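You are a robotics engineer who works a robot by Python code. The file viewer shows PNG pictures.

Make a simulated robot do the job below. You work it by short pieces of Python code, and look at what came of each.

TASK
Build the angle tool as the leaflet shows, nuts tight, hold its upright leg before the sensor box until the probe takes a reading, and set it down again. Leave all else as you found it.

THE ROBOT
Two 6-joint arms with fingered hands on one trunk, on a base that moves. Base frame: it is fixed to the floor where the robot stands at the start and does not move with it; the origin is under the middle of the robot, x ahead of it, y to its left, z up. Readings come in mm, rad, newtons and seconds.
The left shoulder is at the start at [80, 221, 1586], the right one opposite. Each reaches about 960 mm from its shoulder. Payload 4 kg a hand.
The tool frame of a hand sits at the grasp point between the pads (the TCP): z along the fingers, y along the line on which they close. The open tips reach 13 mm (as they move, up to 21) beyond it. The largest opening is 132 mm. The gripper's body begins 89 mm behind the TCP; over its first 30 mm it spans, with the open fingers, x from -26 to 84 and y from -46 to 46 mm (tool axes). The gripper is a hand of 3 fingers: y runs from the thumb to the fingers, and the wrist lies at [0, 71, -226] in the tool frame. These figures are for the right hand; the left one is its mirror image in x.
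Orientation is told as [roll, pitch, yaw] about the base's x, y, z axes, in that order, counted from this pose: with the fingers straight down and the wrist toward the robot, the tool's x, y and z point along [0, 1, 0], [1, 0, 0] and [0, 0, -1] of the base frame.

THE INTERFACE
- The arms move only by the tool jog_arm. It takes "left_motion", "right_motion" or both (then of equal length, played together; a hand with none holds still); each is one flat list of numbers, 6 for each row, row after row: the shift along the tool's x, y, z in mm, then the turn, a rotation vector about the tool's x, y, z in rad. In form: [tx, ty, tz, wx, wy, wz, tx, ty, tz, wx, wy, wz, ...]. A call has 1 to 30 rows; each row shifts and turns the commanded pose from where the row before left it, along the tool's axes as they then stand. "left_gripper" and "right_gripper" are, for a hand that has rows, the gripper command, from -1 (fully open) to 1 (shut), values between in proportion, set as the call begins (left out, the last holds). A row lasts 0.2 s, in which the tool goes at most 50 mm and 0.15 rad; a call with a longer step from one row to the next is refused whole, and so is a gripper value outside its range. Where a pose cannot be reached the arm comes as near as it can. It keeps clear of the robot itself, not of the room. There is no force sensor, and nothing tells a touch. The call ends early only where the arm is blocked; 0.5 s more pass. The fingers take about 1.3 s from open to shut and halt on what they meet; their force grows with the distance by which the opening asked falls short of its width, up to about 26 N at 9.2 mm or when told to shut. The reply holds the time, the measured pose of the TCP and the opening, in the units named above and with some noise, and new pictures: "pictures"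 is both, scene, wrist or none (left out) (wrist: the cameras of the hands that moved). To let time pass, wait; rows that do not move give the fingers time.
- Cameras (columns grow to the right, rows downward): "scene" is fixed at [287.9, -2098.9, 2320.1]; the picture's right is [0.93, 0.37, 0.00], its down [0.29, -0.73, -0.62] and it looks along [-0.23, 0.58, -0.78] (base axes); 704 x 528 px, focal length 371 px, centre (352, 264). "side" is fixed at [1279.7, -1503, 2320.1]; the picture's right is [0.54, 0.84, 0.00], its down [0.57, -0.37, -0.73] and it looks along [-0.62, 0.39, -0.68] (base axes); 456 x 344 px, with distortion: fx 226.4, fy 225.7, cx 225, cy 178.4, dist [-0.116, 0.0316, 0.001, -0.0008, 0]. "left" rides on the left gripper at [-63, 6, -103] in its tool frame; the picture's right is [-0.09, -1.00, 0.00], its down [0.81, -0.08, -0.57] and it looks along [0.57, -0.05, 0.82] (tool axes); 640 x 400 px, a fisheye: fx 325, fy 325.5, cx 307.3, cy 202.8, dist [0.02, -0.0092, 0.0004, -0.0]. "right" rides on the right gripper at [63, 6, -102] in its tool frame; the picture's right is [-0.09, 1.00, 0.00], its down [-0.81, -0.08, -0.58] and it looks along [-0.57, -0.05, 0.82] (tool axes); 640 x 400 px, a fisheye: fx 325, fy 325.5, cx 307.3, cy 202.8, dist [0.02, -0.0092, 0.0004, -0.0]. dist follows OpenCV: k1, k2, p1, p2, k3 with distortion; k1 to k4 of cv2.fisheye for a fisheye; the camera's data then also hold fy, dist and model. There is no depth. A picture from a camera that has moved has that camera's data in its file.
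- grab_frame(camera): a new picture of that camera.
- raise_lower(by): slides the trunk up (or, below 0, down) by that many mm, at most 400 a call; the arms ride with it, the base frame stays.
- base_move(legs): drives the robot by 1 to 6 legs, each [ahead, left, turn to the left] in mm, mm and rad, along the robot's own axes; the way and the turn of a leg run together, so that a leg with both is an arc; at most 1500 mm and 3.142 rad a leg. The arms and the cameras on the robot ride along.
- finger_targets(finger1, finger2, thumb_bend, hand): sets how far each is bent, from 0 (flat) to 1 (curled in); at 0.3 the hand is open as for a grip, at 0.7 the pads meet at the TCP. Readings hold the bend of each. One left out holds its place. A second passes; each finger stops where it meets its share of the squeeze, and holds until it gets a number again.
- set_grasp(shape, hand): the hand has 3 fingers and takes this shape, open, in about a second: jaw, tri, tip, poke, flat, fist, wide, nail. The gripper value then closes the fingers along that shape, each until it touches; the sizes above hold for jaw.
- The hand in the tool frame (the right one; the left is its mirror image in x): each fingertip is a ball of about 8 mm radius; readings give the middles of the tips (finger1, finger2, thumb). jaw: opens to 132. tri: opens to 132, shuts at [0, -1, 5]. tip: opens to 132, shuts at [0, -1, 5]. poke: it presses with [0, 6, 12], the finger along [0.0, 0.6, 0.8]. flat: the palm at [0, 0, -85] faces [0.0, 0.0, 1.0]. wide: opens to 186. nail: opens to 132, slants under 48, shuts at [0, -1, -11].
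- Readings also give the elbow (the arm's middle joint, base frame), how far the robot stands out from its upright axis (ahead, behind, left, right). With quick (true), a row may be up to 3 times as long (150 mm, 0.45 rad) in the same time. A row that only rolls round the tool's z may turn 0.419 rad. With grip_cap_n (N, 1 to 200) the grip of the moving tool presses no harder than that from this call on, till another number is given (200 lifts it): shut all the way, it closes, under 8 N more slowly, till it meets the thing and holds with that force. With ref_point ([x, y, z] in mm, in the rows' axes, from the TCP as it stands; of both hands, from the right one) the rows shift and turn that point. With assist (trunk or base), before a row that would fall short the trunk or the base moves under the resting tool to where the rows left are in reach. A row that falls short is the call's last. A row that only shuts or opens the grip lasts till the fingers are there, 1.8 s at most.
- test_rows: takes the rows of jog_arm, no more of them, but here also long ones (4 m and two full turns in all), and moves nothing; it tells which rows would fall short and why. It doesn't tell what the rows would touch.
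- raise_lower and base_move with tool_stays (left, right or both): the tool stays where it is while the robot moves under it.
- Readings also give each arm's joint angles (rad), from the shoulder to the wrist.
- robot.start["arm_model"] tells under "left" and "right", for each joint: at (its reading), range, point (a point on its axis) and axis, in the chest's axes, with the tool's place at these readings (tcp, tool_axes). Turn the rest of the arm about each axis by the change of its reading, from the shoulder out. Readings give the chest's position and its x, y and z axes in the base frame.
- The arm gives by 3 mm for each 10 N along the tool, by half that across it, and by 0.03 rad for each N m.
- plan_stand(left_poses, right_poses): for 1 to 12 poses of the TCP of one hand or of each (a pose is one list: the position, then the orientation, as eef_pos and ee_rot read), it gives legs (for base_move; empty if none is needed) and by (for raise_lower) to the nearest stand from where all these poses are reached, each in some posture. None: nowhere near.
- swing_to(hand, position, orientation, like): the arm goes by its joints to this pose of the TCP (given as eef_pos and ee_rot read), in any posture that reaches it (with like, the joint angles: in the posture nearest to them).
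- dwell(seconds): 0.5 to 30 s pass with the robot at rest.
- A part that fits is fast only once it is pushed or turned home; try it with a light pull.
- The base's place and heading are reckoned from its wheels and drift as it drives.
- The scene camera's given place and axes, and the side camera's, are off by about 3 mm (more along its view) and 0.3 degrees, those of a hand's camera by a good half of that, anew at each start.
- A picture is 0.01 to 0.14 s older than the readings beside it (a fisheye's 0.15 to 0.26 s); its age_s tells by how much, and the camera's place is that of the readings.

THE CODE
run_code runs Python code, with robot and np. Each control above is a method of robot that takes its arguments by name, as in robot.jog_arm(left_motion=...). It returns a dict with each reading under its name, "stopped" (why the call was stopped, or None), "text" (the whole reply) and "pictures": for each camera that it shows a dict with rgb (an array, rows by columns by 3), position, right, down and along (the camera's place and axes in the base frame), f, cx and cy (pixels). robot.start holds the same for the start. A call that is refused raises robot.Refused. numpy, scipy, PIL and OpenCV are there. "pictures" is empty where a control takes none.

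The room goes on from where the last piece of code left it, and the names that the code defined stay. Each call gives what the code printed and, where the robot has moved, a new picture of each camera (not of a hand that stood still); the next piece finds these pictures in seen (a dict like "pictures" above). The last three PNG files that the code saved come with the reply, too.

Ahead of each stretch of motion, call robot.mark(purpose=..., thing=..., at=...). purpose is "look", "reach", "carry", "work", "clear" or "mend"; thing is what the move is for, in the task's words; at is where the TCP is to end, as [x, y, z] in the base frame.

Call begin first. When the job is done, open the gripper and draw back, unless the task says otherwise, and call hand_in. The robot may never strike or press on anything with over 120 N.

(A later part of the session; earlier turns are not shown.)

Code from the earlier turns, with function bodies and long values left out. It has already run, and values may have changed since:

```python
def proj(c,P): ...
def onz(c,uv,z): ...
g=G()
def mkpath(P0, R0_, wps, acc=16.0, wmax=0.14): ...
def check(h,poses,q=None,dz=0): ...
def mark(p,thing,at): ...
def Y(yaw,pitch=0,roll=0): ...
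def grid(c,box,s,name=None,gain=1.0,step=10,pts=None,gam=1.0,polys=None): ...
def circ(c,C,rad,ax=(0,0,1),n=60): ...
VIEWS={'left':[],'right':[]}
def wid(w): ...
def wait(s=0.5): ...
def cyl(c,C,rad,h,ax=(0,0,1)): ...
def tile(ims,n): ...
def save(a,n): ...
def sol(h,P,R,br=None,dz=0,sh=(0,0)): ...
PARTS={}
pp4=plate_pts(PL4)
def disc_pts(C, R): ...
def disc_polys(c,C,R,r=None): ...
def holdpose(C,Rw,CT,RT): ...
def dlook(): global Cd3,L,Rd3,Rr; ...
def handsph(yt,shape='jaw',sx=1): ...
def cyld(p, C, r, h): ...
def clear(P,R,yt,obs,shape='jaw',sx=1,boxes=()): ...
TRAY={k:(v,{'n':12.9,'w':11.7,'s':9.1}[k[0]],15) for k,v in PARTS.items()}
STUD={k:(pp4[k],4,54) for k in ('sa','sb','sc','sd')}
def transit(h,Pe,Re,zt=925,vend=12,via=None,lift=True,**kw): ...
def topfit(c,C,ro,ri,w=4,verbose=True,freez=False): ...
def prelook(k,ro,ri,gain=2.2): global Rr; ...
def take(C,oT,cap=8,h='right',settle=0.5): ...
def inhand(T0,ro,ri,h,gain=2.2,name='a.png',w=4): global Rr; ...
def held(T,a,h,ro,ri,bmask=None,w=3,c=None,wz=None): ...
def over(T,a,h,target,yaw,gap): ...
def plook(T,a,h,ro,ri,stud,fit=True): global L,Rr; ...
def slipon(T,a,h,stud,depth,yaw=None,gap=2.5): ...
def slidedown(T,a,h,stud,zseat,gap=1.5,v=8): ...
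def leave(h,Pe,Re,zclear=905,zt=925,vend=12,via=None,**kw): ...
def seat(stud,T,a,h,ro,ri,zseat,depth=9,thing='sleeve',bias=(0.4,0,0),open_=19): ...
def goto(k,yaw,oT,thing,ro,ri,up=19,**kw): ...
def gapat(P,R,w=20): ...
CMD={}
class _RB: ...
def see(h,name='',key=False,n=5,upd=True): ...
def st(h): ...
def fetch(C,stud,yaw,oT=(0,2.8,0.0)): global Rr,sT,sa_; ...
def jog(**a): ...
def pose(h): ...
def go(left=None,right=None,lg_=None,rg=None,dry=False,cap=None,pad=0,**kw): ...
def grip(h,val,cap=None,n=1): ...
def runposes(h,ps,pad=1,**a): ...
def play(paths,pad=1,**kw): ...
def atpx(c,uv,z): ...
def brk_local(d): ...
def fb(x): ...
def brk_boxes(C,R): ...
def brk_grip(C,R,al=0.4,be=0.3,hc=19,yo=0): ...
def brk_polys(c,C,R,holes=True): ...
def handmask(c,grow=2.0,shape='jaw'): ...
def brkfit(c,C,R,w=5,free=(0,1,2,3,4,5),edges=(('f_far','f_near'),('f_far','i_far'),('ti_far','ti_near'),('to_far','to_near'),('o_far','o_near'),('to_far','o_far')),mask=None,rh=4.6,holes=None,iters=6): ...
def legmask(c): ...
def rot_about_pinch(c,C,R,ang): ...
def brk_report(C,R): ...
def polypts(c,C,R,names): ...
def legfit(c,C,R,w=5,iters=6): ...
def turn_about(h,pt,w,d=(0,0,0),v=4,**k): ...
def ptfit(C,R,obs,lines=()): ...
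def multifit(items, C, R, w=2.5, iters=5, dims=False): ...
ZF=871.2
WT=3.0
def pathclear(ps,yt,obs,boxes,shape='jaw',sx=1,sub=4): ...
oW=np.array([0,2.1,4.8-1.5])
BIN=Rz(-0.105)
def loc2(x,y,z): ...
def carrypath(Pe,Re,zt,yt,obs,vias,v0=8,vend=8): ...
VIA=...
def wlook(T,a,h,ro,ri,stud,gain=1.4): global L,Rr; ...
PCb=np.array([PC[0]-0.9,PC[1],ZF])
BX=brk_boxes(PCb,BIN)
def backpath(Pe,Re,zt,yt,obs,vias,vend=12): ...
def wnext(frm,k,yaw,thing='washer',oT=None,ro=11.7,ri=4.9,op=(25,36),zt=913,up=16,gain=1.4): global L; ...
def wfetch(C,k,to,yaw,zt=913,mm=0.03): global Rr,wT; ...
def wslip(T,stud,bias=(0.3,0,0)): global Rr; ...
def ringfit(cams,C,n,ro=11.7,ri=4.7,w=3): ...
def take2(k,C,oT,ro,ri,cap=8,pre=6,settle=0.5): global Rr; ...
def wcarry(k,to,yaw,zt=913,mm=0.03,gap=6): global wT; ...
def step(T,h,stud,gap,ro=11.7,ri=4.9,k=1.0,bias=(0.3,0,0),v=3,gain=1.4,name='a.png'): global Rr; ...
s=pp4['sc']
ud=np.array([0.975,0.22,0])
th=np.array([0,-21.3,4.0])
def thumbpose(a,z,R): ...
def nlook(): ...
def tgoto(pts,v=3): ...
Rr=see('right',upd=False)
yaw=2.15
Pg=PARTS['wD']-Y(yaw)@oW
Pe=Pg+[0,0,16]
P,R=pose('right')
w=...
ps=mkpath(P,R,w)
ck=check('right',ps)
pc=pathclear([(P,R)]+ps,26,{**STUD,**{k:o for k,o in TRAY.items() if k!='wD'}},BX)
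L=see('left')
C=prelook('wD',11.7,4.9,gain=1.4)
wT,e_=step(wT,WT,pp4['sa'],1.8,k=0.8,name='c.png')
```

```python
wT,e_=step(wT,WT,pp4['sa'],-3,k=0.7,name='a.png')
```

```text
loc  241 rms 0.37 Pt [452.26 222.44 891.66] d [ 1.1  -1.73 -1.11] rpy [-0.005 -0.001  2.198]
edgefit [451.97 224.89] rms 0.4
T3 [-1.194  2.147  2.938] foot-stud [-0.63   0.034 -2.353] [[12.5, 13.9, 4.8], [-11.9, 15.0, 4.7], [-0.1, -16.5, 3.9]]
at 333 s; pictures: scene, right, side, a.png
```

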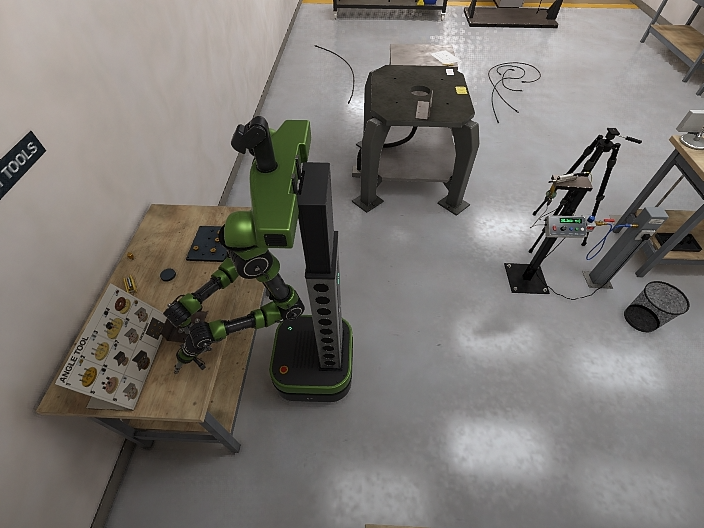

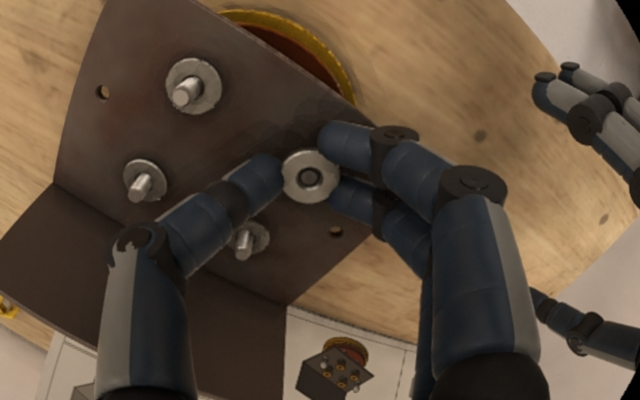

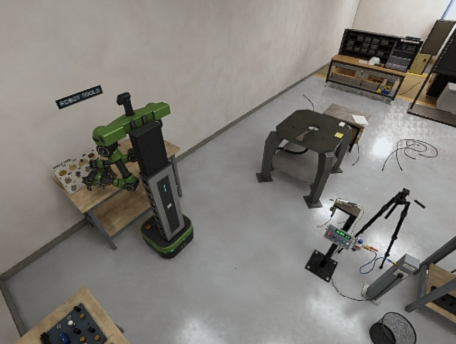

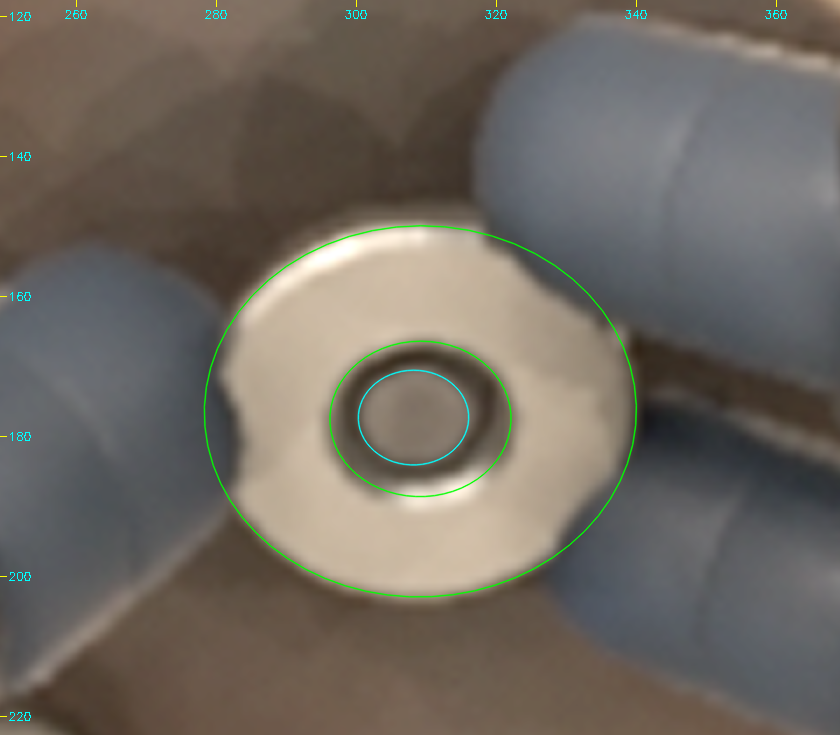

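```python
P,R=pose('right'); go(right=[(P+[0.3,0,-3.8],R,3)])
CMD['right']=(CMD['right'][0]+0.6*(Rr['Pt']-P),CMD['right'][1],50.)
NH=14.8; NR=12.85
for k in ('nutA','nutB','nutC','nutD'): PARTS[k][2]=851.7
oN=np.array([0,2.0,0.9])
for k,yw in (('nutA',2.6),('nutA',2.8),('nutB',2.4),('nutC',2.3),('nutD',2.4)):
    Pg=PARTS[k]-Y(yw)@oN; print(k,yw,clear(Pg,Y(yw),28,{j:o for j,o in TRAY.items() if j!=k}),sol('right',Pg,Y(yw),-1)[1])
C=wnext('sa','nutA',2.6,thing='nut',oT=oN,ro=12.6,ri=4.3,op=(25,40),zt=914,up=17,gain=1.2)
```

```text
right t 334.1 P [451.3 222.7 887.6] e [-1.8  0.2  0.6] rpy [-0.002 -0.004  2.199] w 9.3 stopped None
nutA 2.6 (37.993506841141844, 'nutD') 0.40953421927771183
nutA 2.8 (33.80693177970941, 'nutD') 0.17162427788701295
nutB 2.4 (17.36306234391974, 'nutC') 0.43495430684684067
nutC 2.3 (0.36021908917383705, 'b1') 0.41458440687264764
nutD 2.4 (38.08995982833005, 'nutA') 0.6198451281310842
right t 335.2 P [451.3 222.8 887.6] e [-1.5  0.4  0.1] rpy [-0.002 -0.003  2.199] w 24.3 stopped None
[[12.1, 20.8, 5.0], [-12.4, 20.6, 5.4], [-0.8, -21.5, 4.0]]
16 {'margin': np.float64(0.09), 'err': np.float64(0.0), 'dq': np.float64(0.18), 'q': array([ 0.01, -0.06,  0.  ,  1.92, -0.35, -1.26, -2.61])} (10.9, 'sd')
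right t 339.9 P [ 493.1 -262.7  869.8] e [-1.3  0.2  0.2] rpy [-0.001 -0.004  2.601] w 39.9 stopped None
loc  420 rms 0.22 Pt [409.42 350.97 886.38] d [-0.13  0.16  0.83] rpy [ 0.351 -0.001 -2.306]
loc  171 rms 0.38 Pt [ 493.55 -262.99  869.9 ] d [ 0.48 -1.03 -0.21] rpy [ 0.002 -0.001  2.599]
   err vs cmd [-0.86 -0.05  0.3 ] [-0.001  0.001 -0.001]
edgefit [ 492.7  -261.97] rms 0.23
moved [-0.004 -0.067  0.   ] in tool [-0.455  1.251 18.202] [[12.4, 28.9, 4.6], [-12.1, 28.1, 6.1], [0.2, -30.4, 3.9]]
at 340 s; pictures: scene, right, side, b.png, a.png
```

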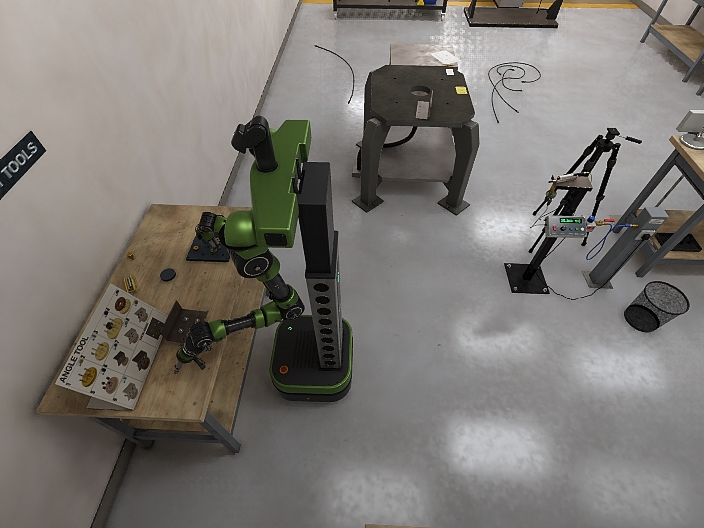

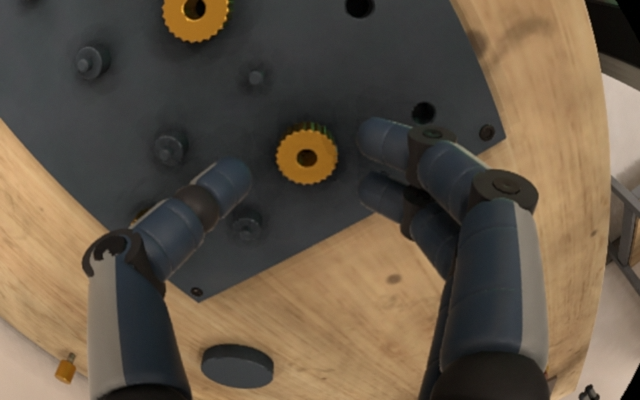

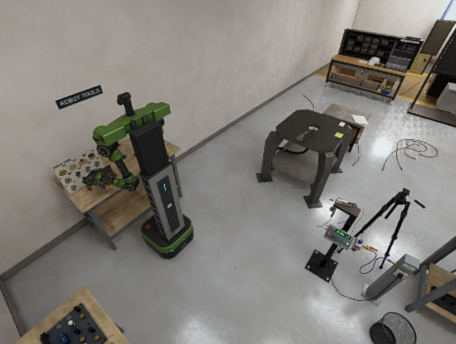

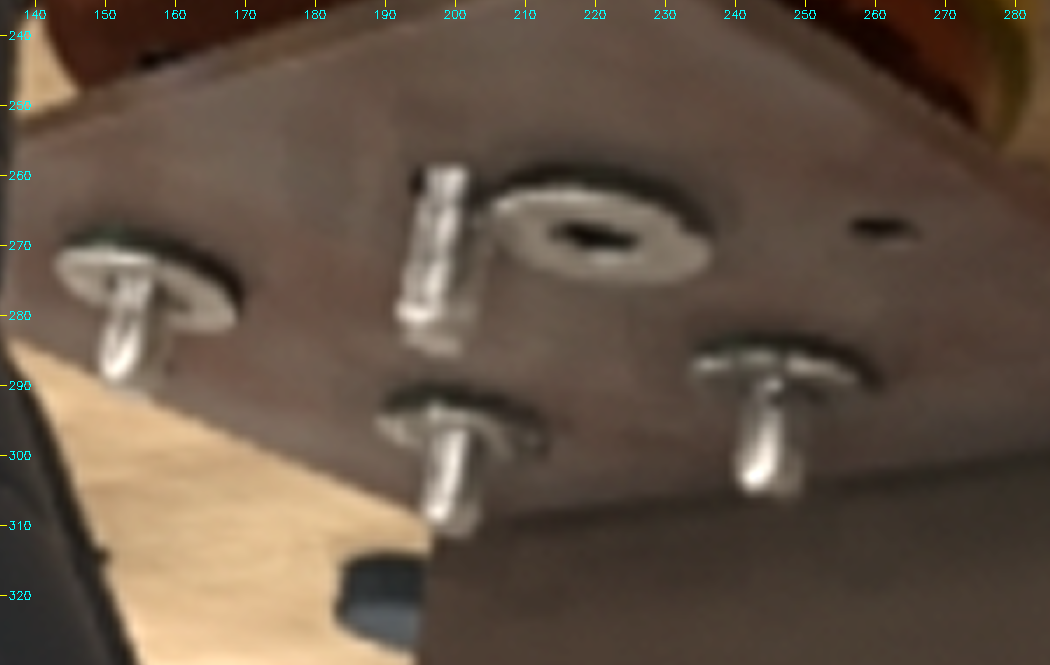

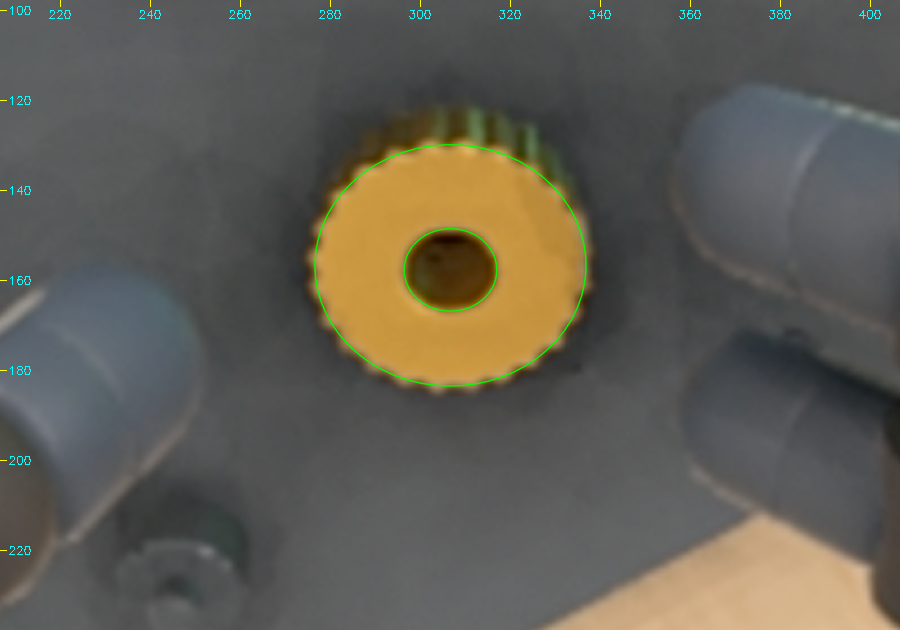

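```python
Wl=onz(L,(220.5,268.6),ZF+WT); print(Wl)
Wl=topfit(L,Wl,11.5,4.6,w=2); print(Wl, Wl-pp4['sa'], BIN.T@(Wl-PCb))
for k in ('sd','sc','sb'):
    q=topfit(L,np.r_[pp4[k][:2],ZF+WT],11.5,0,w=2,verbose=False); print(k,q-pp4[k])
sc=robot.grab_frame(camera='scene')['pictures']['scene']
save(grid(L,(180,245,260,300),14,gain=1.3,polys=[circ(L,Wl,11.7),circ(L,Wl,4.7)]),'a.png')
for yaw in (2.1,2.3,2.5,2.7,2.9,3.1,3.3,3.5,3.7):
    R=Y(yaw); o=[]
    for off in ([0,2,0],):
      for yt in (24,20,17):
        P_=np.r_[(Wl-R@np.array(off))[:2],ZF-3]
        ob={**STUD,**{'w'+k:(np.r_[pp4[k][:2],ZF+3],11.7,3) for k in ('sb','sc','sd')}}
        d,k=clear(P_,R,yt,ob,'nail',1,{'leg':BX['leg']}); o.append((round(d,1),k))
    print(yaw,o,gapat(P_,R,30))
```

```text
[463.398 234.121 874.2  ]
edgefit [463.31 233.57] rms 0.26
[463.308 233.571 874.2  ] [ 10.935   8.883 -13.881] [-15.445  37.861   3.   ]
sd [  0.063  -3.21  -13.881]
sc [  2.465  -3.718 -13.881]
sb [  1.065  -1.104 -13.881]
2.1 [(8.9, 'wsb'), (8.7, 'sa'), (5.8, 'sa')] (np.float64(0.23), (27, 1, 2))
2.3 [(3.6, 'wsb'), (4.9, 'wsb'), (3.0, 'sa')] (np.float64(0.31), (25, 1, 2))
2.5 [(-0.3, 'wsb'), (-0.5, 'sb'), (-0.7, 'sb')] (np.float64(0.4), (26, 1, 2))
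2.7 [(-8.8, 'sb'), (-9.0, 'sb'), (-8.6, 'sb')] (np.float64(0.5), (31, 1, 2))
2.9 [(-9.0, 'sb'), (-9.2, 'sb'), (-8.8, 'sb')] (np.float64(0.6), (34, 5, 6))
3.1 [(-0.4, 'wsb'), (-3.6, 'sa'), (-6.3, 'sa')] (np.float64(0.7), (40, 5, 6))
3.3 [(-0.5, 'sa'), (-3.9, 'sa'), (-5.8, 'sa')] (np.float64(0.72), (48, 5, 6))
3.5 [(-0.0, 'sa'), (-2.7, 'sa'), (-3.8, 'sa')] (np.float64(0.5), (57, 5, 6))
3.7 [(1.5, 'sa'), (-0.5, 'sa'), (-1.2, 'sa')] (np.float64(0.26), (67, 5, 6))
at 340 s; pictures: a.png
```

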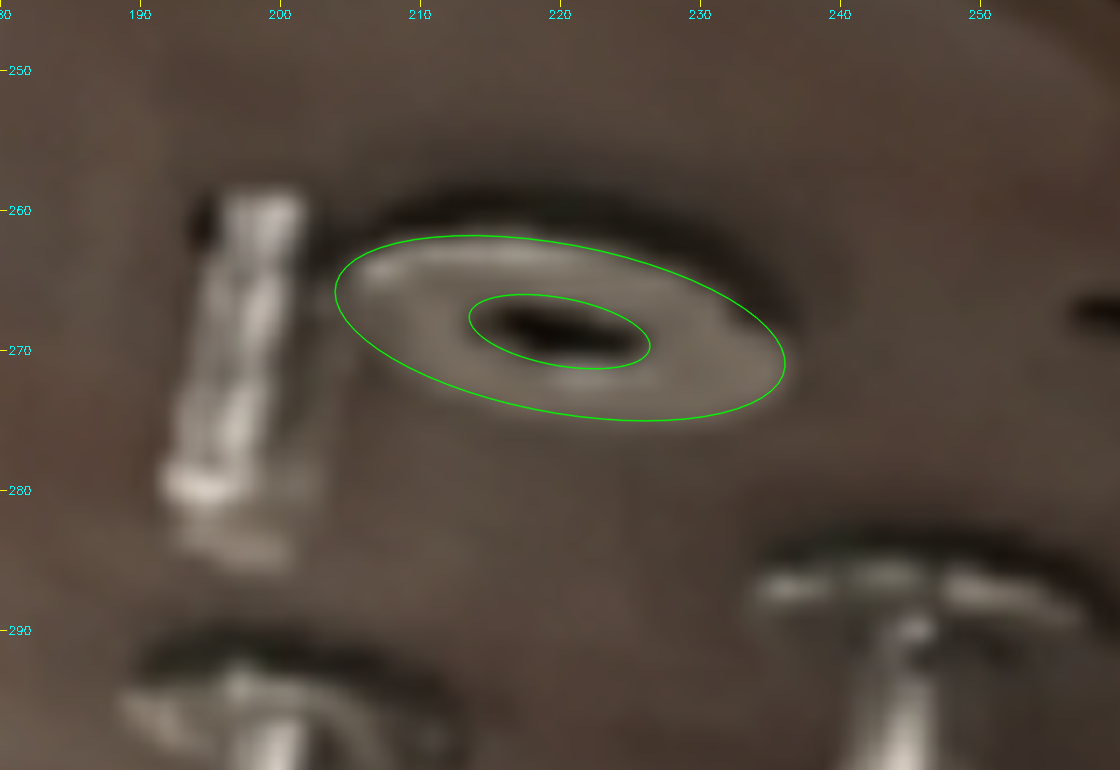

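```python
vs=[(i,v) for i,v in enumerate(VIEWS['right']) if 'tips' in v]
nl=[(i,v['tips'].round(0).tolist(),np.round(v['Pt'] if 'Pt' in v else v['P']).tolist()) for i,v in vs if v['tips'][0][2]<-5]
print(nl)
v=VIEWS['right'][-2]
ims=[grid(v,(515,45,635,165),6,gain=1.5,step=20)]
for i in (nl[2][0],nl[-1][0]):
    v=VIEWS['right'][i]; ims.append(grid(v,(230,130,400,300),4.2,gain=1.8,step=20))
lv=[v for v in VIEWS['left'] if 'Pt' in v]
ts=[VIEWS['right'][i]['t'] for i,_,_ in nl]
print([(j,v['t']) for j,v in enumerate(lv) if v['t'] in ts])
save(tile(ims,2),'a.png')
```

```text
[(7, [[12.0, 19.0, -11.0], [-12.0, 19.0, -11.0], [0.0, -20.0, -13.0]], [440.0, -241.0, 868.0]), (8, [[12.0, 19.0, -11.0], [-12.0, 19.0, -12.0], [-0.0, -20.0, -11.0]], [442.0, -238.0, 837.0]), (9, [[12.0, 6.0, -12.0], [-12.0, 7.0, -10.0], [-1.0, -8.0, -14.0]], [442.0, -239.0, 834.0]), (10, [[12.0, 6.0, -12.0], [-12.0, 7.0, -10.0], [-1.0, -8.0, -14.0]], [443.0, -239.0, 840.0]), (11, [[12.0, 4.0, -11.0], [-11.0, 5.0, -12.0], [0.0, -6.0, -12.0]], [471.0, 157.0, 864.0]), (12, [[12.0, 4.0, -11.0], [-11.0, 5.0, -12.0], [0.0, -6.0, -12.0]], [471.0, 158.0, 845.0]), (13, [[12.0, 4.0, -12.0], [-12.0, 4.0, -12.0], [-0.0, -5.0, -14.0]], [470.0, 157.0, 835.0]), (14, [[12.0, 4.0, -12.0], [-12.0, 4.0, -12.0], [-0.0, -6.0, -14.0]], [472.0, 161.0, 834.0]), (15, [[12.0, 18.0, -10.0], [-12.0, 19.0, -10.0], [0.0, -20.0, -12.0]], [471.0, 162.0, 834.0]), (16, [[12.0, 28.0, -8.0], [-12.0, 28.0, -8.0], [-1.0, -24.0, -7.0]], [474.0, 179.0, 861.0]), (17, [[12.0, 35.0, -6.0], [-12.0, 36.0, -6.0], [0.0, -29.0, -3.0]], [474.0, 179.0, 861.0]), (32, [[12.0, 102.0, -13.0], [-12.0, 102.0, -12.0], [-0.0, -103.0, -14.0]], [470.0, 150.0, 883.0]), (49, [[12.0, 19.0, -11.0], [-12.0, 19.0, -10.0], [1.0, -19.0, -12.0]], [444.0, -295.0, 841.0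]), (50, [[12.0, 19.0, -11.0], [-12.0, 18.0, -10.0], [1.0, -19.0, -12.0]], [445.0, -296.0, 835.0]), (51, [[12.0, 11.0, -11.0], [-12.0, 6.0, -12.0], [-1.0, -10.0, -13.0]], [445.0, -295.0, 833.0]), (52, [[12.0, 10.0, -10.0], [-12.0, 6.0, -12.0], [-1.0, -10.0, -13.0]], [445.0, -295.0, 849.0]), (53, [[12.0, 10.0, -11.0], [-12.0, 6.0, -12.0], [-1.0, -10.0, -13.0]], [482.0, 247.0, 860.0]), (54, [[12.0, 10.0, -11.0], [-12.0, 6.0, -12.0], [-1.0, -10.0, -13.0]], [482.0, 247.0, 860.0]), (55, [[12.0, 10.0, -11.0], [-12.0, 6.0, -12.0], [-1.0, -10.0, -13.0]], [483.0, 247.0, 845.0]), (56, [[12.0, 10.0, -11.0], [-12.0, 6.0, -12.0], [-1.0, -10.0, -13.0]], [481.0, 247.0, 844.0]), (57, [[12.0, 10.0, -11.0], [-12.0, 6.0, -12.0], [1.0, -9.0, -13.0]], [482.0, 247.0, 852.0]), (58, [[12.0, 10.0, -11.0], [-12.0, 6.0, -12.0], [1.0, -9.0, -13.0]], [482.0, 247.0, 842.0]), (59, [[12.0, 10.0, -11.0], [-12.0, 6.0, -12.0], [1.0, -9.0, -13.0]], [481.0, 248.0, 836.0]), (60, [[12.0, 18.0, -10.0], [-12.0, 19.0, -11.0], [0.0, -19.0, -12.0]], [481.0, 248.0, 835.0]), (61, [[12.0, 34.0, -8.0], [-12.0, 34.0, -8.0], [1.0, -36.0, -10.0]], [715.0, -418.0, 851.0]), (62, [[12.0, 22.0, -11.0], [-12.0, 22.0, -10.0], [-0.0, -28.0, -12.0]], [712.0, -415.0, 827.0]), (63, [[12.0, 22.0, -11.0], [-12.0, 23.0, -10.0], [-0.0, -27.0, -12.0]], [712.0, -415.0, 838.0]), (64, [[12.0, 22.0, -11.0], [-12.0, 23.0, -10.0], [-0.0, -27.0, -12.0]], [477.0, 198.0, 892.0]), (65, [[12.0, 22.0, -11.0], [-12.0, 23.0, -10.0], [-0.0, -27.0, -12.0]], [476.0, 195.0, 845.0]), (66, [[12.0, 22.0, -11.0], [-12.0, 23.0, -10.0], [-0.0, -27.0, -12.0]], [474.0, 196.0, 839.0]), (67, [[12.0, 22.0, -11.0], [-12.0, 23.0, -10.0], [-0.0, -27.0, -12.0]], [474.0, 195.0, 835.0]), (68, [[12.0, 31.0, -10.0], [-12.0, 32.0, -9.0], [0.0, -32.0, -12.0]], [475.0, 196.0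, 855.0])]
Traceback (most recent call last):
  File "code211", line 10, in <module>
    print([(j,v['t']) for j,v in enumerate(lv) if v['t'] in ts])
                                                  ~^^^^^
KeyError: 't'
at 340 s; pictures: none, as the robot has not moved
```

```python
ims=[grid(VIEWS['right'][-2],(515,45,635,165),5.5,gain=1.5,step=20)]
for i in (8,62,63):
    v=VIEWS['right'][i]; ims.append(grid(v,(220,130,400,310),3.66,gain=1.8,step=20))
save(tile(ims,2),'a.png')
ims=[]
for v in VIEWS['left']:
    if 'Pt' in v and len(ims)<400: ims.append(v)
print(len(ims),[(j,round(v.get('t',0))) for j,v in enumerate(ims)])
print([(i,round(VIEWS['right'][i].get('t',0))) for i in range(49,69)])
```

```text
92 [(0, 0), (1, 0), (2, 0), (3, 0), (4, 26), (5, 42), (6, 44), (7, 45), (8, 46), (9, 48), (10, 51), (11, 52), (12, 54), (13, 56), (14, 58), (15, 61), (16, 62), (17, 64), (18, 65), (19, 69), (20, 70), (21, 71), (22, 73), (23, 76), (24, 78), (25, 79), (26, 81), (27, 83), (28, 84), (29, 86), (30, 87), (31, 88), (32, 90), (33, 95), (34, 96), (35, 98), (36, 101), (37, 108), (38, 121), (39, 121), (40, 122), (41, 123), (42, 126), (43, 128), (44, 129), (45, 131), (46, 146), (47, 147), (48, 148), (49, 150), (50, 152), (51, 167), (52, 167), (53, 168), (54, 170), (55, 172), (56, 174), (57, 188), (58, 188), (59, 190), (60, 197), (61, 204), (62, 206), (63, 214), (64, 222), (65, 224), (66, 232), (67, 238), (68, 238), (69, 239), (70, 240), (71, 242), (72, 244), (73, 247), (74, 262), (75, 262), (76, 263), (77, 264), (78, 265), (79, 267), (80, 272), (81, 279), (82, 286), (83, 293), (84, 300), (85, 308), (86, 313), (87, 314), (88, 316), (89, 321), (90, 331), (91, 340)]
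[(49, 111), (50, 112), (51, 115), (52, 116), (53, 121), (54, 121), (55, 122), (56, 123), (57, 126), (58, 128), (59, 129), (60, 131), (61, 137), (62, 139), (63, 141), (64, 146), (65, 147), (66, 148), (67, 150), (68, 152)]
at 340 s; pictures: a.png
```

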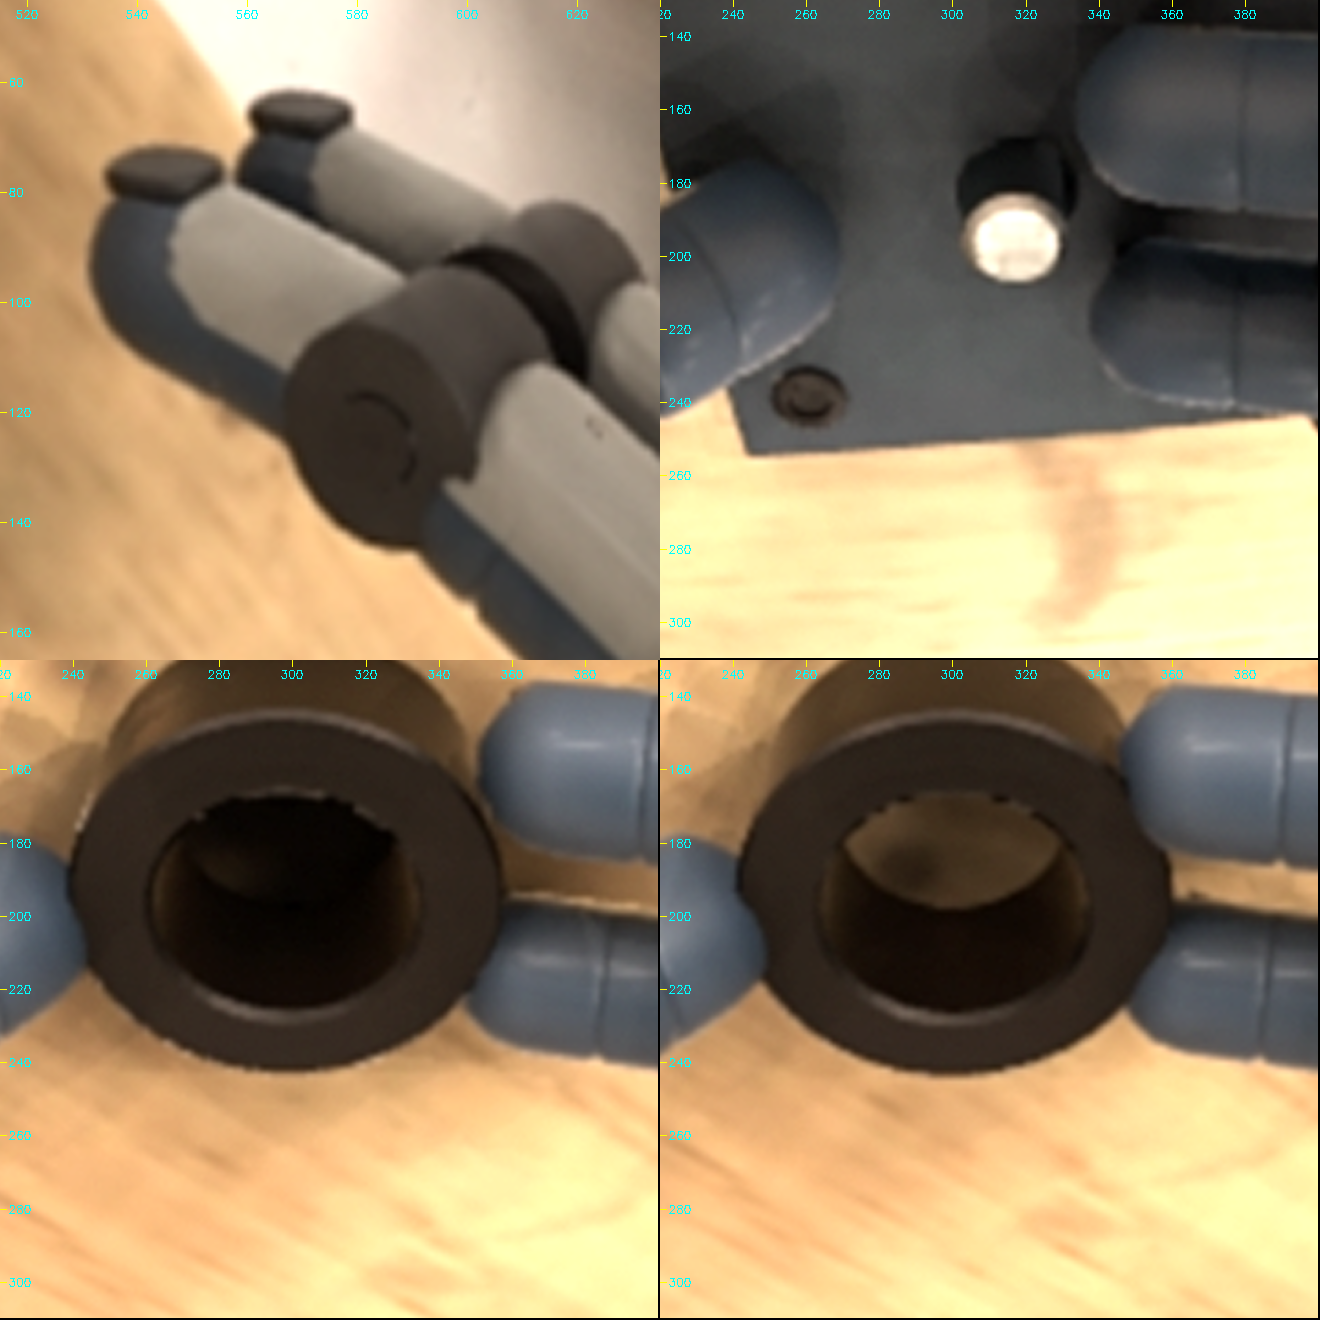

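```python
ZF=871.6; WT=3.4; ZW=875.0
Wl=topfit(L,onz(L,(220.5,268.6),ZW),11.5,4.6,w=2); print(Wl,np.linalg.norm((Wl-pp4['sa'])[:2]))
yaw=2.15; Rn=Y(yaw); Pg=np.r_[(Wl-Rn@np.array([0,2.,0]))[:2],ZF-3]; Pe=Pg+[0,0,20]
mark('mend','washer',Pg)
P,R=pose('right'); Pm=np.array([P[0]-8,P[1]+90,915.]); Rm=Y(2.5)
go(right=[(P+[0,0,25],R,20,20),(Pm,Rm,40)])
g.r=robot.set_grasp(shape='nail',hand='right'); print(g.r['right_fingertips'])
P,R=pose('right')
w=[(loc2(-22,-100,915),Y(2.3),45,50),(np.r_[Pe[:2],912],Rn,35,14),(Pe,Rn,8)]
ps=mkpath(P,R,w); ck=check('right',ps); pc=pathclear(ps[3:],26,STUD,BX,'nail'); print(len(ps),ck,pc,[gapat(p,r,36) for p,r in ps[-6:]])
assert ck['margin']>0.03 and min(pc)[0]>3
go(right=w,rg=wid(35),pad=1)
Rr=see('right'); L=see('left')
C=topfit(Rr,Wl,11.6,4.8,w=6); print('moved',C-Wl,'in tool',Rr['Rt'].T@(C-Rr['Pt']),Rr['tips'].tolist())
u=proj(Rr,C); grid(Rr,(u[0]-110,u[1]-80,u[0]+110,u[1]+90),5,'a.png',1.3,gam=0.7,polys=[circ(Rr,C,11.7),circ(Rr,C,4.8),(circ(Rr,pp4['sa'],3),(0,255,255))],step=20);
grid(L,(150,235,300,345),7,'b.png',gain=1.6,step=10);
```

```text
edgefit [462.17 235.15] rms 0.26
[462.167 235.155 875.   ] 14.334616829478007
right t 341.4 P [ 484.9 -174.2  915.7] e [-1.  -1.2  0.7] rpy [-0.002 -0.004  2.501] w 39.9 stopped None
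[[12.1, 72.3, 5.6], [-12.2, 72.2, 6.7], [0.0, -73.3, 5.0]]
14 {'margin': np.float64(0.08), 'err': np.float64(0.0), 'dq': np.float64(0.18), 'q': array([-0.98,  0.73,  0.  ,  0.83, -0.66, -1.82, -1.26])} [(97.5, 'flat'), (67.0, 'flat'), (45.5, 'flat'), (32.5, 'sd'), (26.7, 'sd'), (26.1, 'sa'), (25.5, 'sa'), (25.8, 'sb'), (20.7, 'sb'), (17.1, 'sb')] [(np.float64(0.08), (84, 1, 1)), (np.float64(0.09), (63, 1, 1)), (np.float64(0.11), (48, 1, 1)), (np.float64(0.15), (38, 1, 2)), (np.float64(0.17), (34, 1, 2)), (np.float64(0.19), (31, 1, 2))]
right t 346.4 P [461.7 234.7 889.3] e [-1.6  1.2  0.7] rpy [-0.002 -0.001  2.156] w 35.8 stopped None
loc  276 rms 0.32 Pt [463.98 235.09 888.5 ] d [ 2.7   0.33 -1.23] rpy [-0.002  0.001  2.155]
   err vs cmd [ 0.73  1.61 -0.1 ] [ 0.001 -0.002  0.005]
loc  420 rms 0.25 Pt [409.46 351.76 886.03] d [ 0.13 -1.38 -0.22] rpy [ 0.351 -0.001 -2.305]
edgefit [462.13 236.12] rms 0.5
moved [-0.033  0.965  0.   ] in tool [ 0.998  1.886 13.502] [[12.1, 25.2, -11.2], [-11.5, 25.1, -10.5], [-0.5, -27.9, -11.4]]
at 346 s; pictures: scene, right, side, a.png, b.png
```

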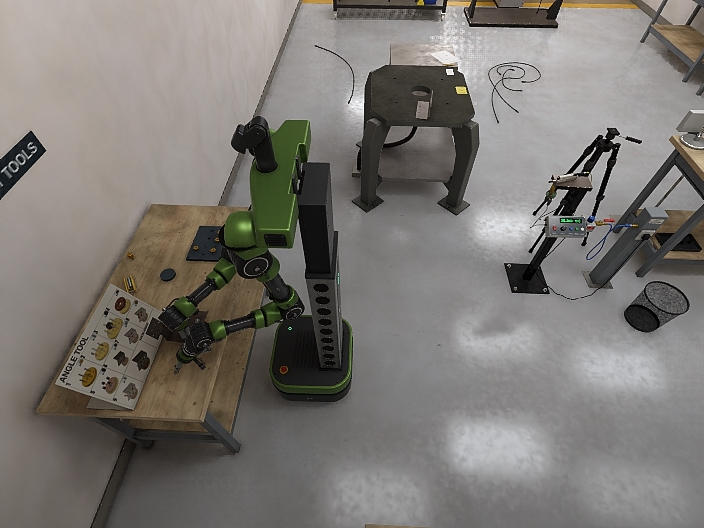

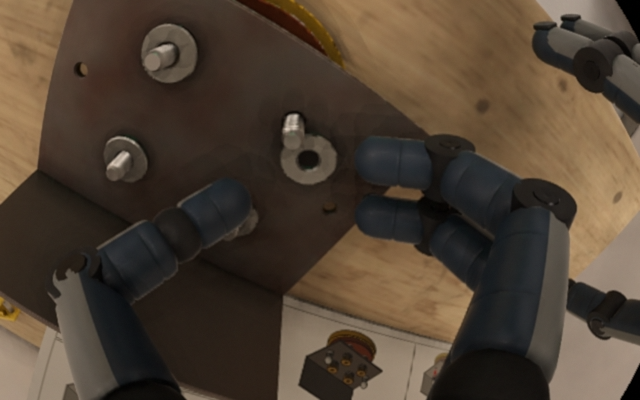

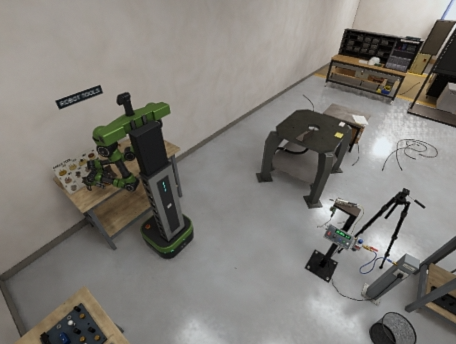

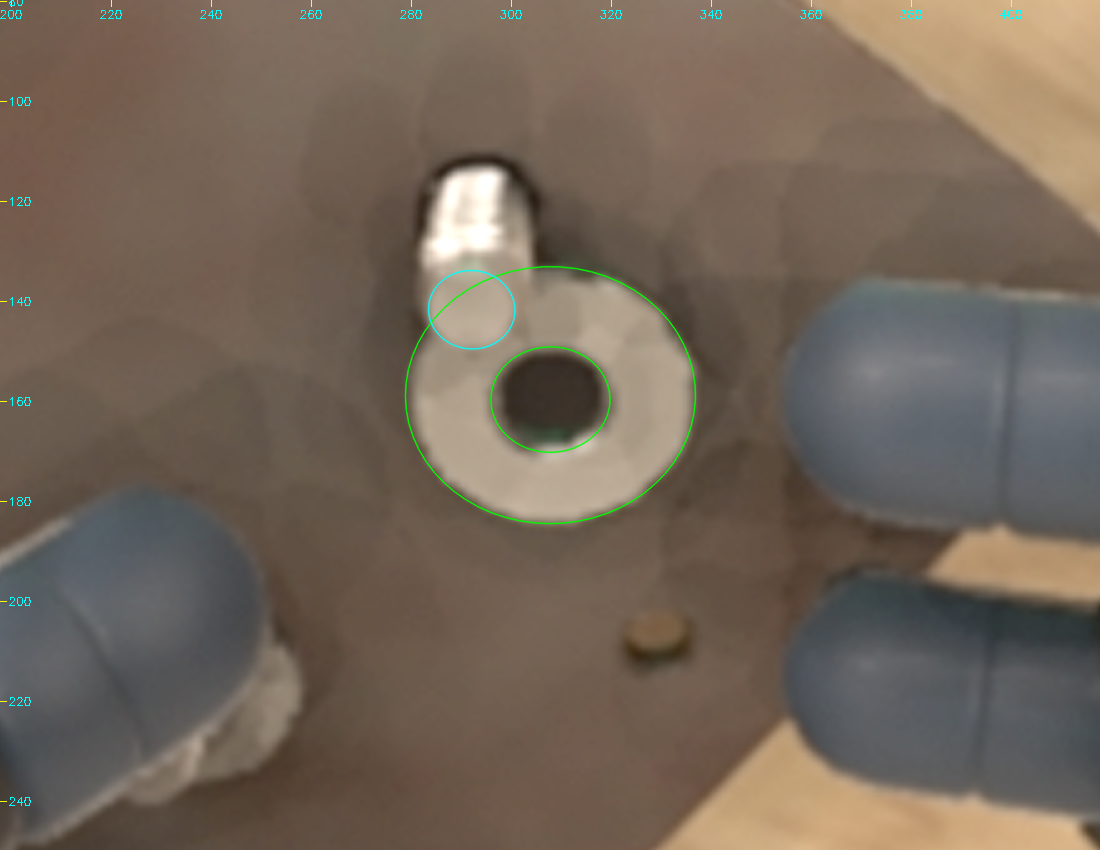

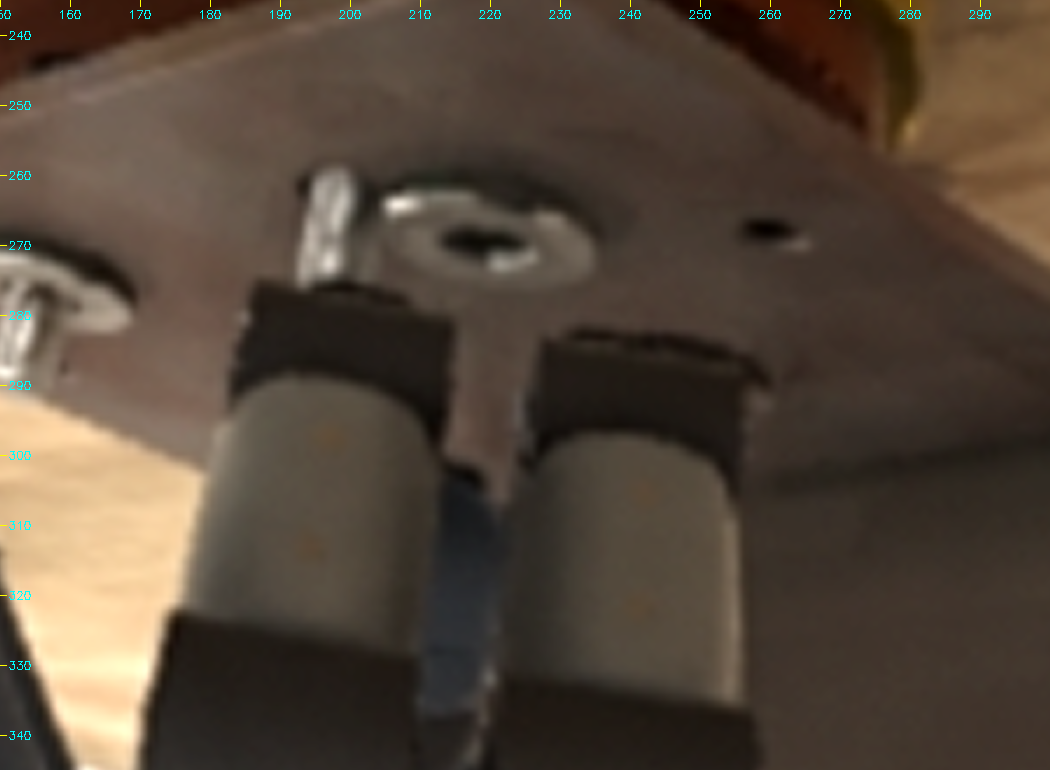

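```python
P,R=pose('right'); Pg=np.r_[(C-Rr['Rt']@np.array([0,2.,0]))[:2],ZF-3.3]; d=Pg-(P+0.6*(Rr['Pt']-P))
go(right=[(P+np.r_[d[:2],-5],R,5,2),(P+d,R,5)],pad=1)
Rr=see('right',upd=False); print(Rr['Rt'].T@(C-Rr['Pt']),Rr['tips'].tolist())
assert abs(Rr['Pt'][2]-Pg[2])<1.8
grip('right',1,cap=5,n=1); wait(0.5)
Rr=see('right',upd=False); L=see('left')
Cn=topfit(Rr,C,11.6,4.8,w=6); wT=Rr['Rt'].T@(Cn-Rr['Pt']); print('moved',Cn-C,'in tool',wT,Rr['tips'].tolist())
u=proj(Rr,Cn); grid(Rr,(u[0]-70,u[1]-60,u[0]+70,u[1]+60),7,'a.png',1.3,gam=0.7,polys=[circ(Rr,Cn,11.7),circ(Rr,Cn,4.8)],step=20);
grid(L,(170,225,280,305),9,'b.png',gain=1.6,step=10);
```

```text
right t 347.9 P [461.7 232.9 871.3] e [-1.3 -1.2  2.9] rpy [-0.003  0.001  2.154] w 35.8 stopped None
loc  254 rms 0.30 Pt [463.25 232.75 869.78] d [ 1.56 -0.07 -2.19] rpy [-0.002  0.001  2.155]
[-0.933  3.425 -5.221] [[12.1, 25.2, -11.2], [-11.5, 25.1, -10.5], [-0.5, -27.9, -11.4]]
right t 349.6 P [461.8 233.2 870.3] e [-1.3 -0.9  2. ] rpy [-0.002  0.001  2.153] w 10.5 stopped None
[[13.0, 9.5, -10.3], [-11.0, 13.5, -10.3], [0.3, -15.5, -12.5]]
loc  213 rms 0.30 Pt [463.3  232.87 869.69] d [ 1.96 -0.81 -0.95] rpy [-0.003  0.002  2.153]
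loc  420 rms 0.24 Pt [409.43 351.66 886.03] d [ 0.14 -1.38 -0.22] rpy [ 0.351 -0.001 -2.306]
edgefit [463.96 233.68] rms 0.58
moved [ 1.826 -2.445  0.   ] in tool [-1.005  0.294 -5.303] [[13.0, 9.5, -10.3], [-11.0, 13.5, -10.3], [-0.2, -14.9, -13.1]]
at 350 s; pictures: scene, right, side, a.png, b.png
```

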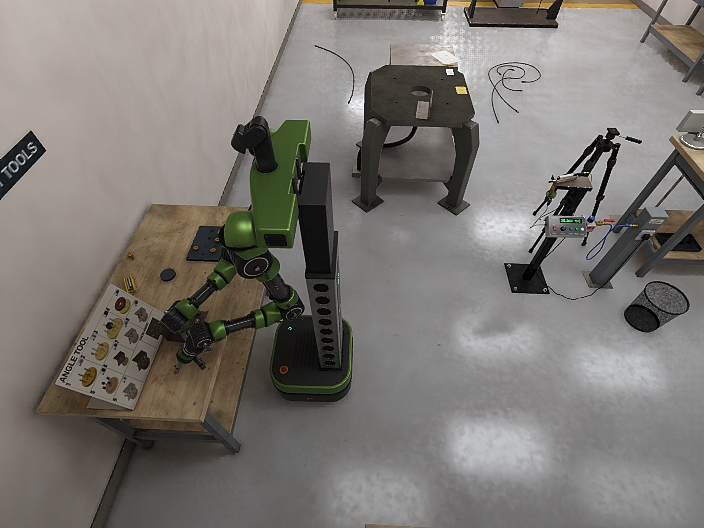

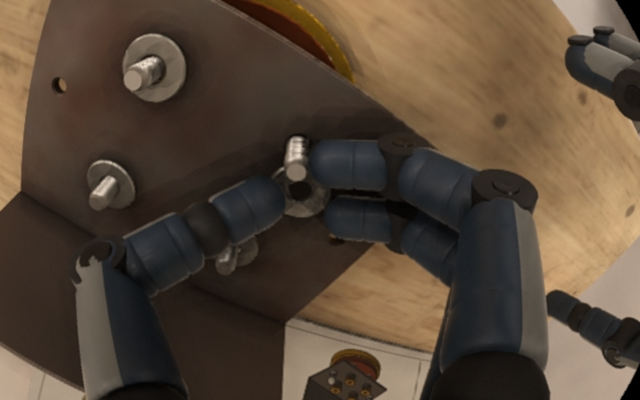

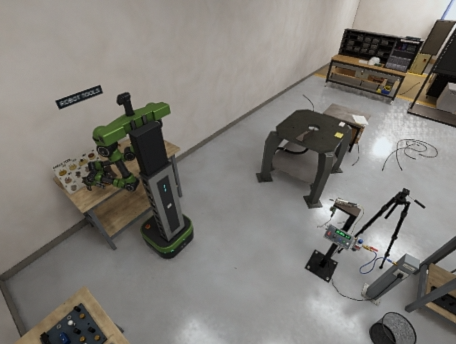

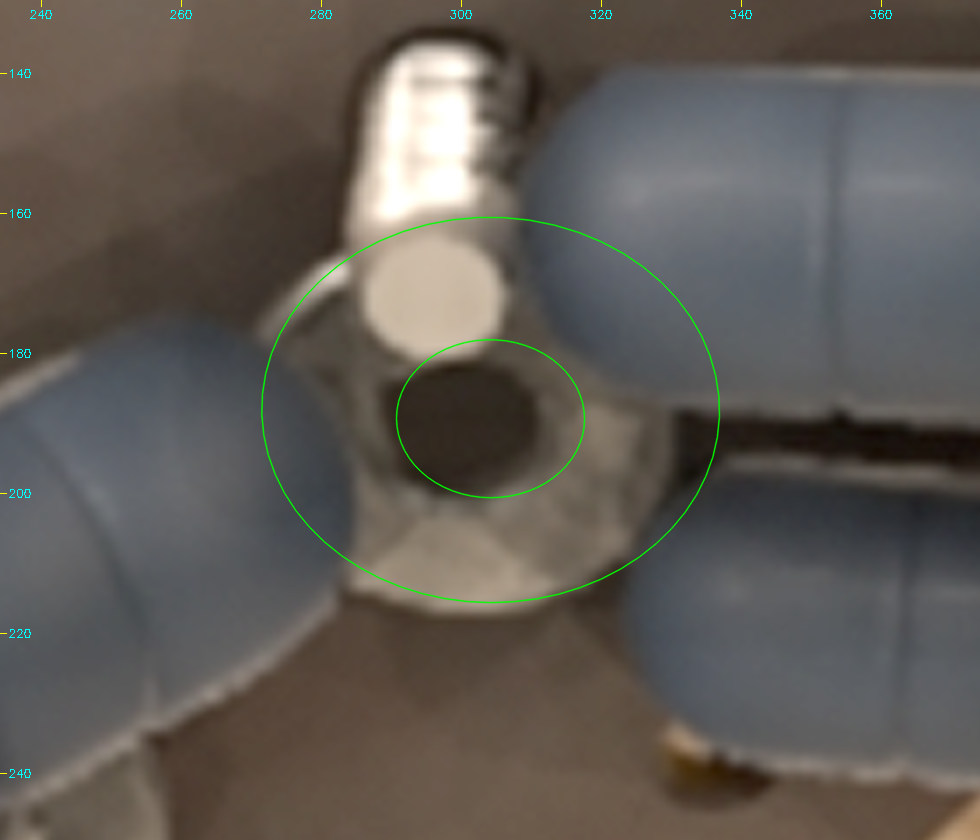

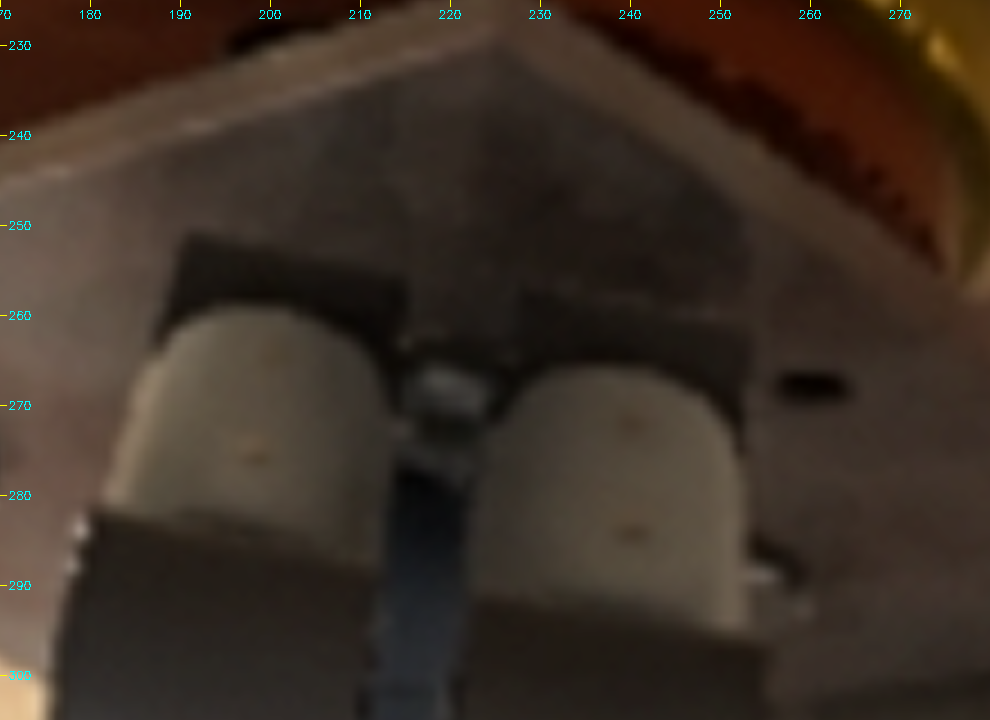

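```python
Cn=onz(Rr,(300.5,190.3),ZW); wT=Rr['Rt'].T@(Cn-Rr['Pt']); print(Cn,wT)
P,R=pose('right'); aw=np.r_[(Cn-pp4['sa'])[:2],0]; aw/=np.linalg.norm(aw)
go(right=[(P+aw*1.5+[0,0,9],R,6,3),(P+aw*1.5+[0,0,24],R,8)],pad=1)
Rr=see('right'); L=see('left')
C=Rr['Pt']+Rr['Rt']@wT; print(Rr['tips'].tolist(),g.r['text'][:0])
u=proj(Rr,C); A=grid(Rr,(u[0]-50,u[1]-60,u[0]+50,u[1]+45),7,None,1.5,gam=0.7,polys=[circ(Rr,C,11.7),circ(Rr,C,4.8)],step=20);
u=proj(L,C); B=grid(L,(u[0]-40,u[1]-42,u[0]+40,u[1]+42),8.75,None,1.8,gam=0.7,polys=cyl(L,C-[0,0,WT],11.7,WT)); save(tile([A,B],2),'a.png')
```

```text
[464.85  232.716 875.   ] [-1.22  -0.996 -5.3  ]
right t 351.3 P [462.9 234.2 892.2] e [-1.4 -0.8 -0.1] rpy [-0.003  0.     2.156] w 9.8 stopped None
loc  226 rms 0.35 Pt [464.04 233.74 890.84] d [ 1.42 -0.96 -1.58] rpy [-0.003  0.002  2.154]
   err vs cmd [-0.31 -1.19 -1.48] [-0.    -0.003  0.003]
loc  420 rms 0.24 Pt [409.38 351.68 886.13] d [ 0.06 -1.45 -0.12] rpy [ 0.351 -0.001 -2.305]
[[12.1, 10.1, -11.7], [-12.5, 13.6, -9.7], [0.1, -15.0, -12.0]]
at 351 s; pictures: scene, right, side, a.png
```

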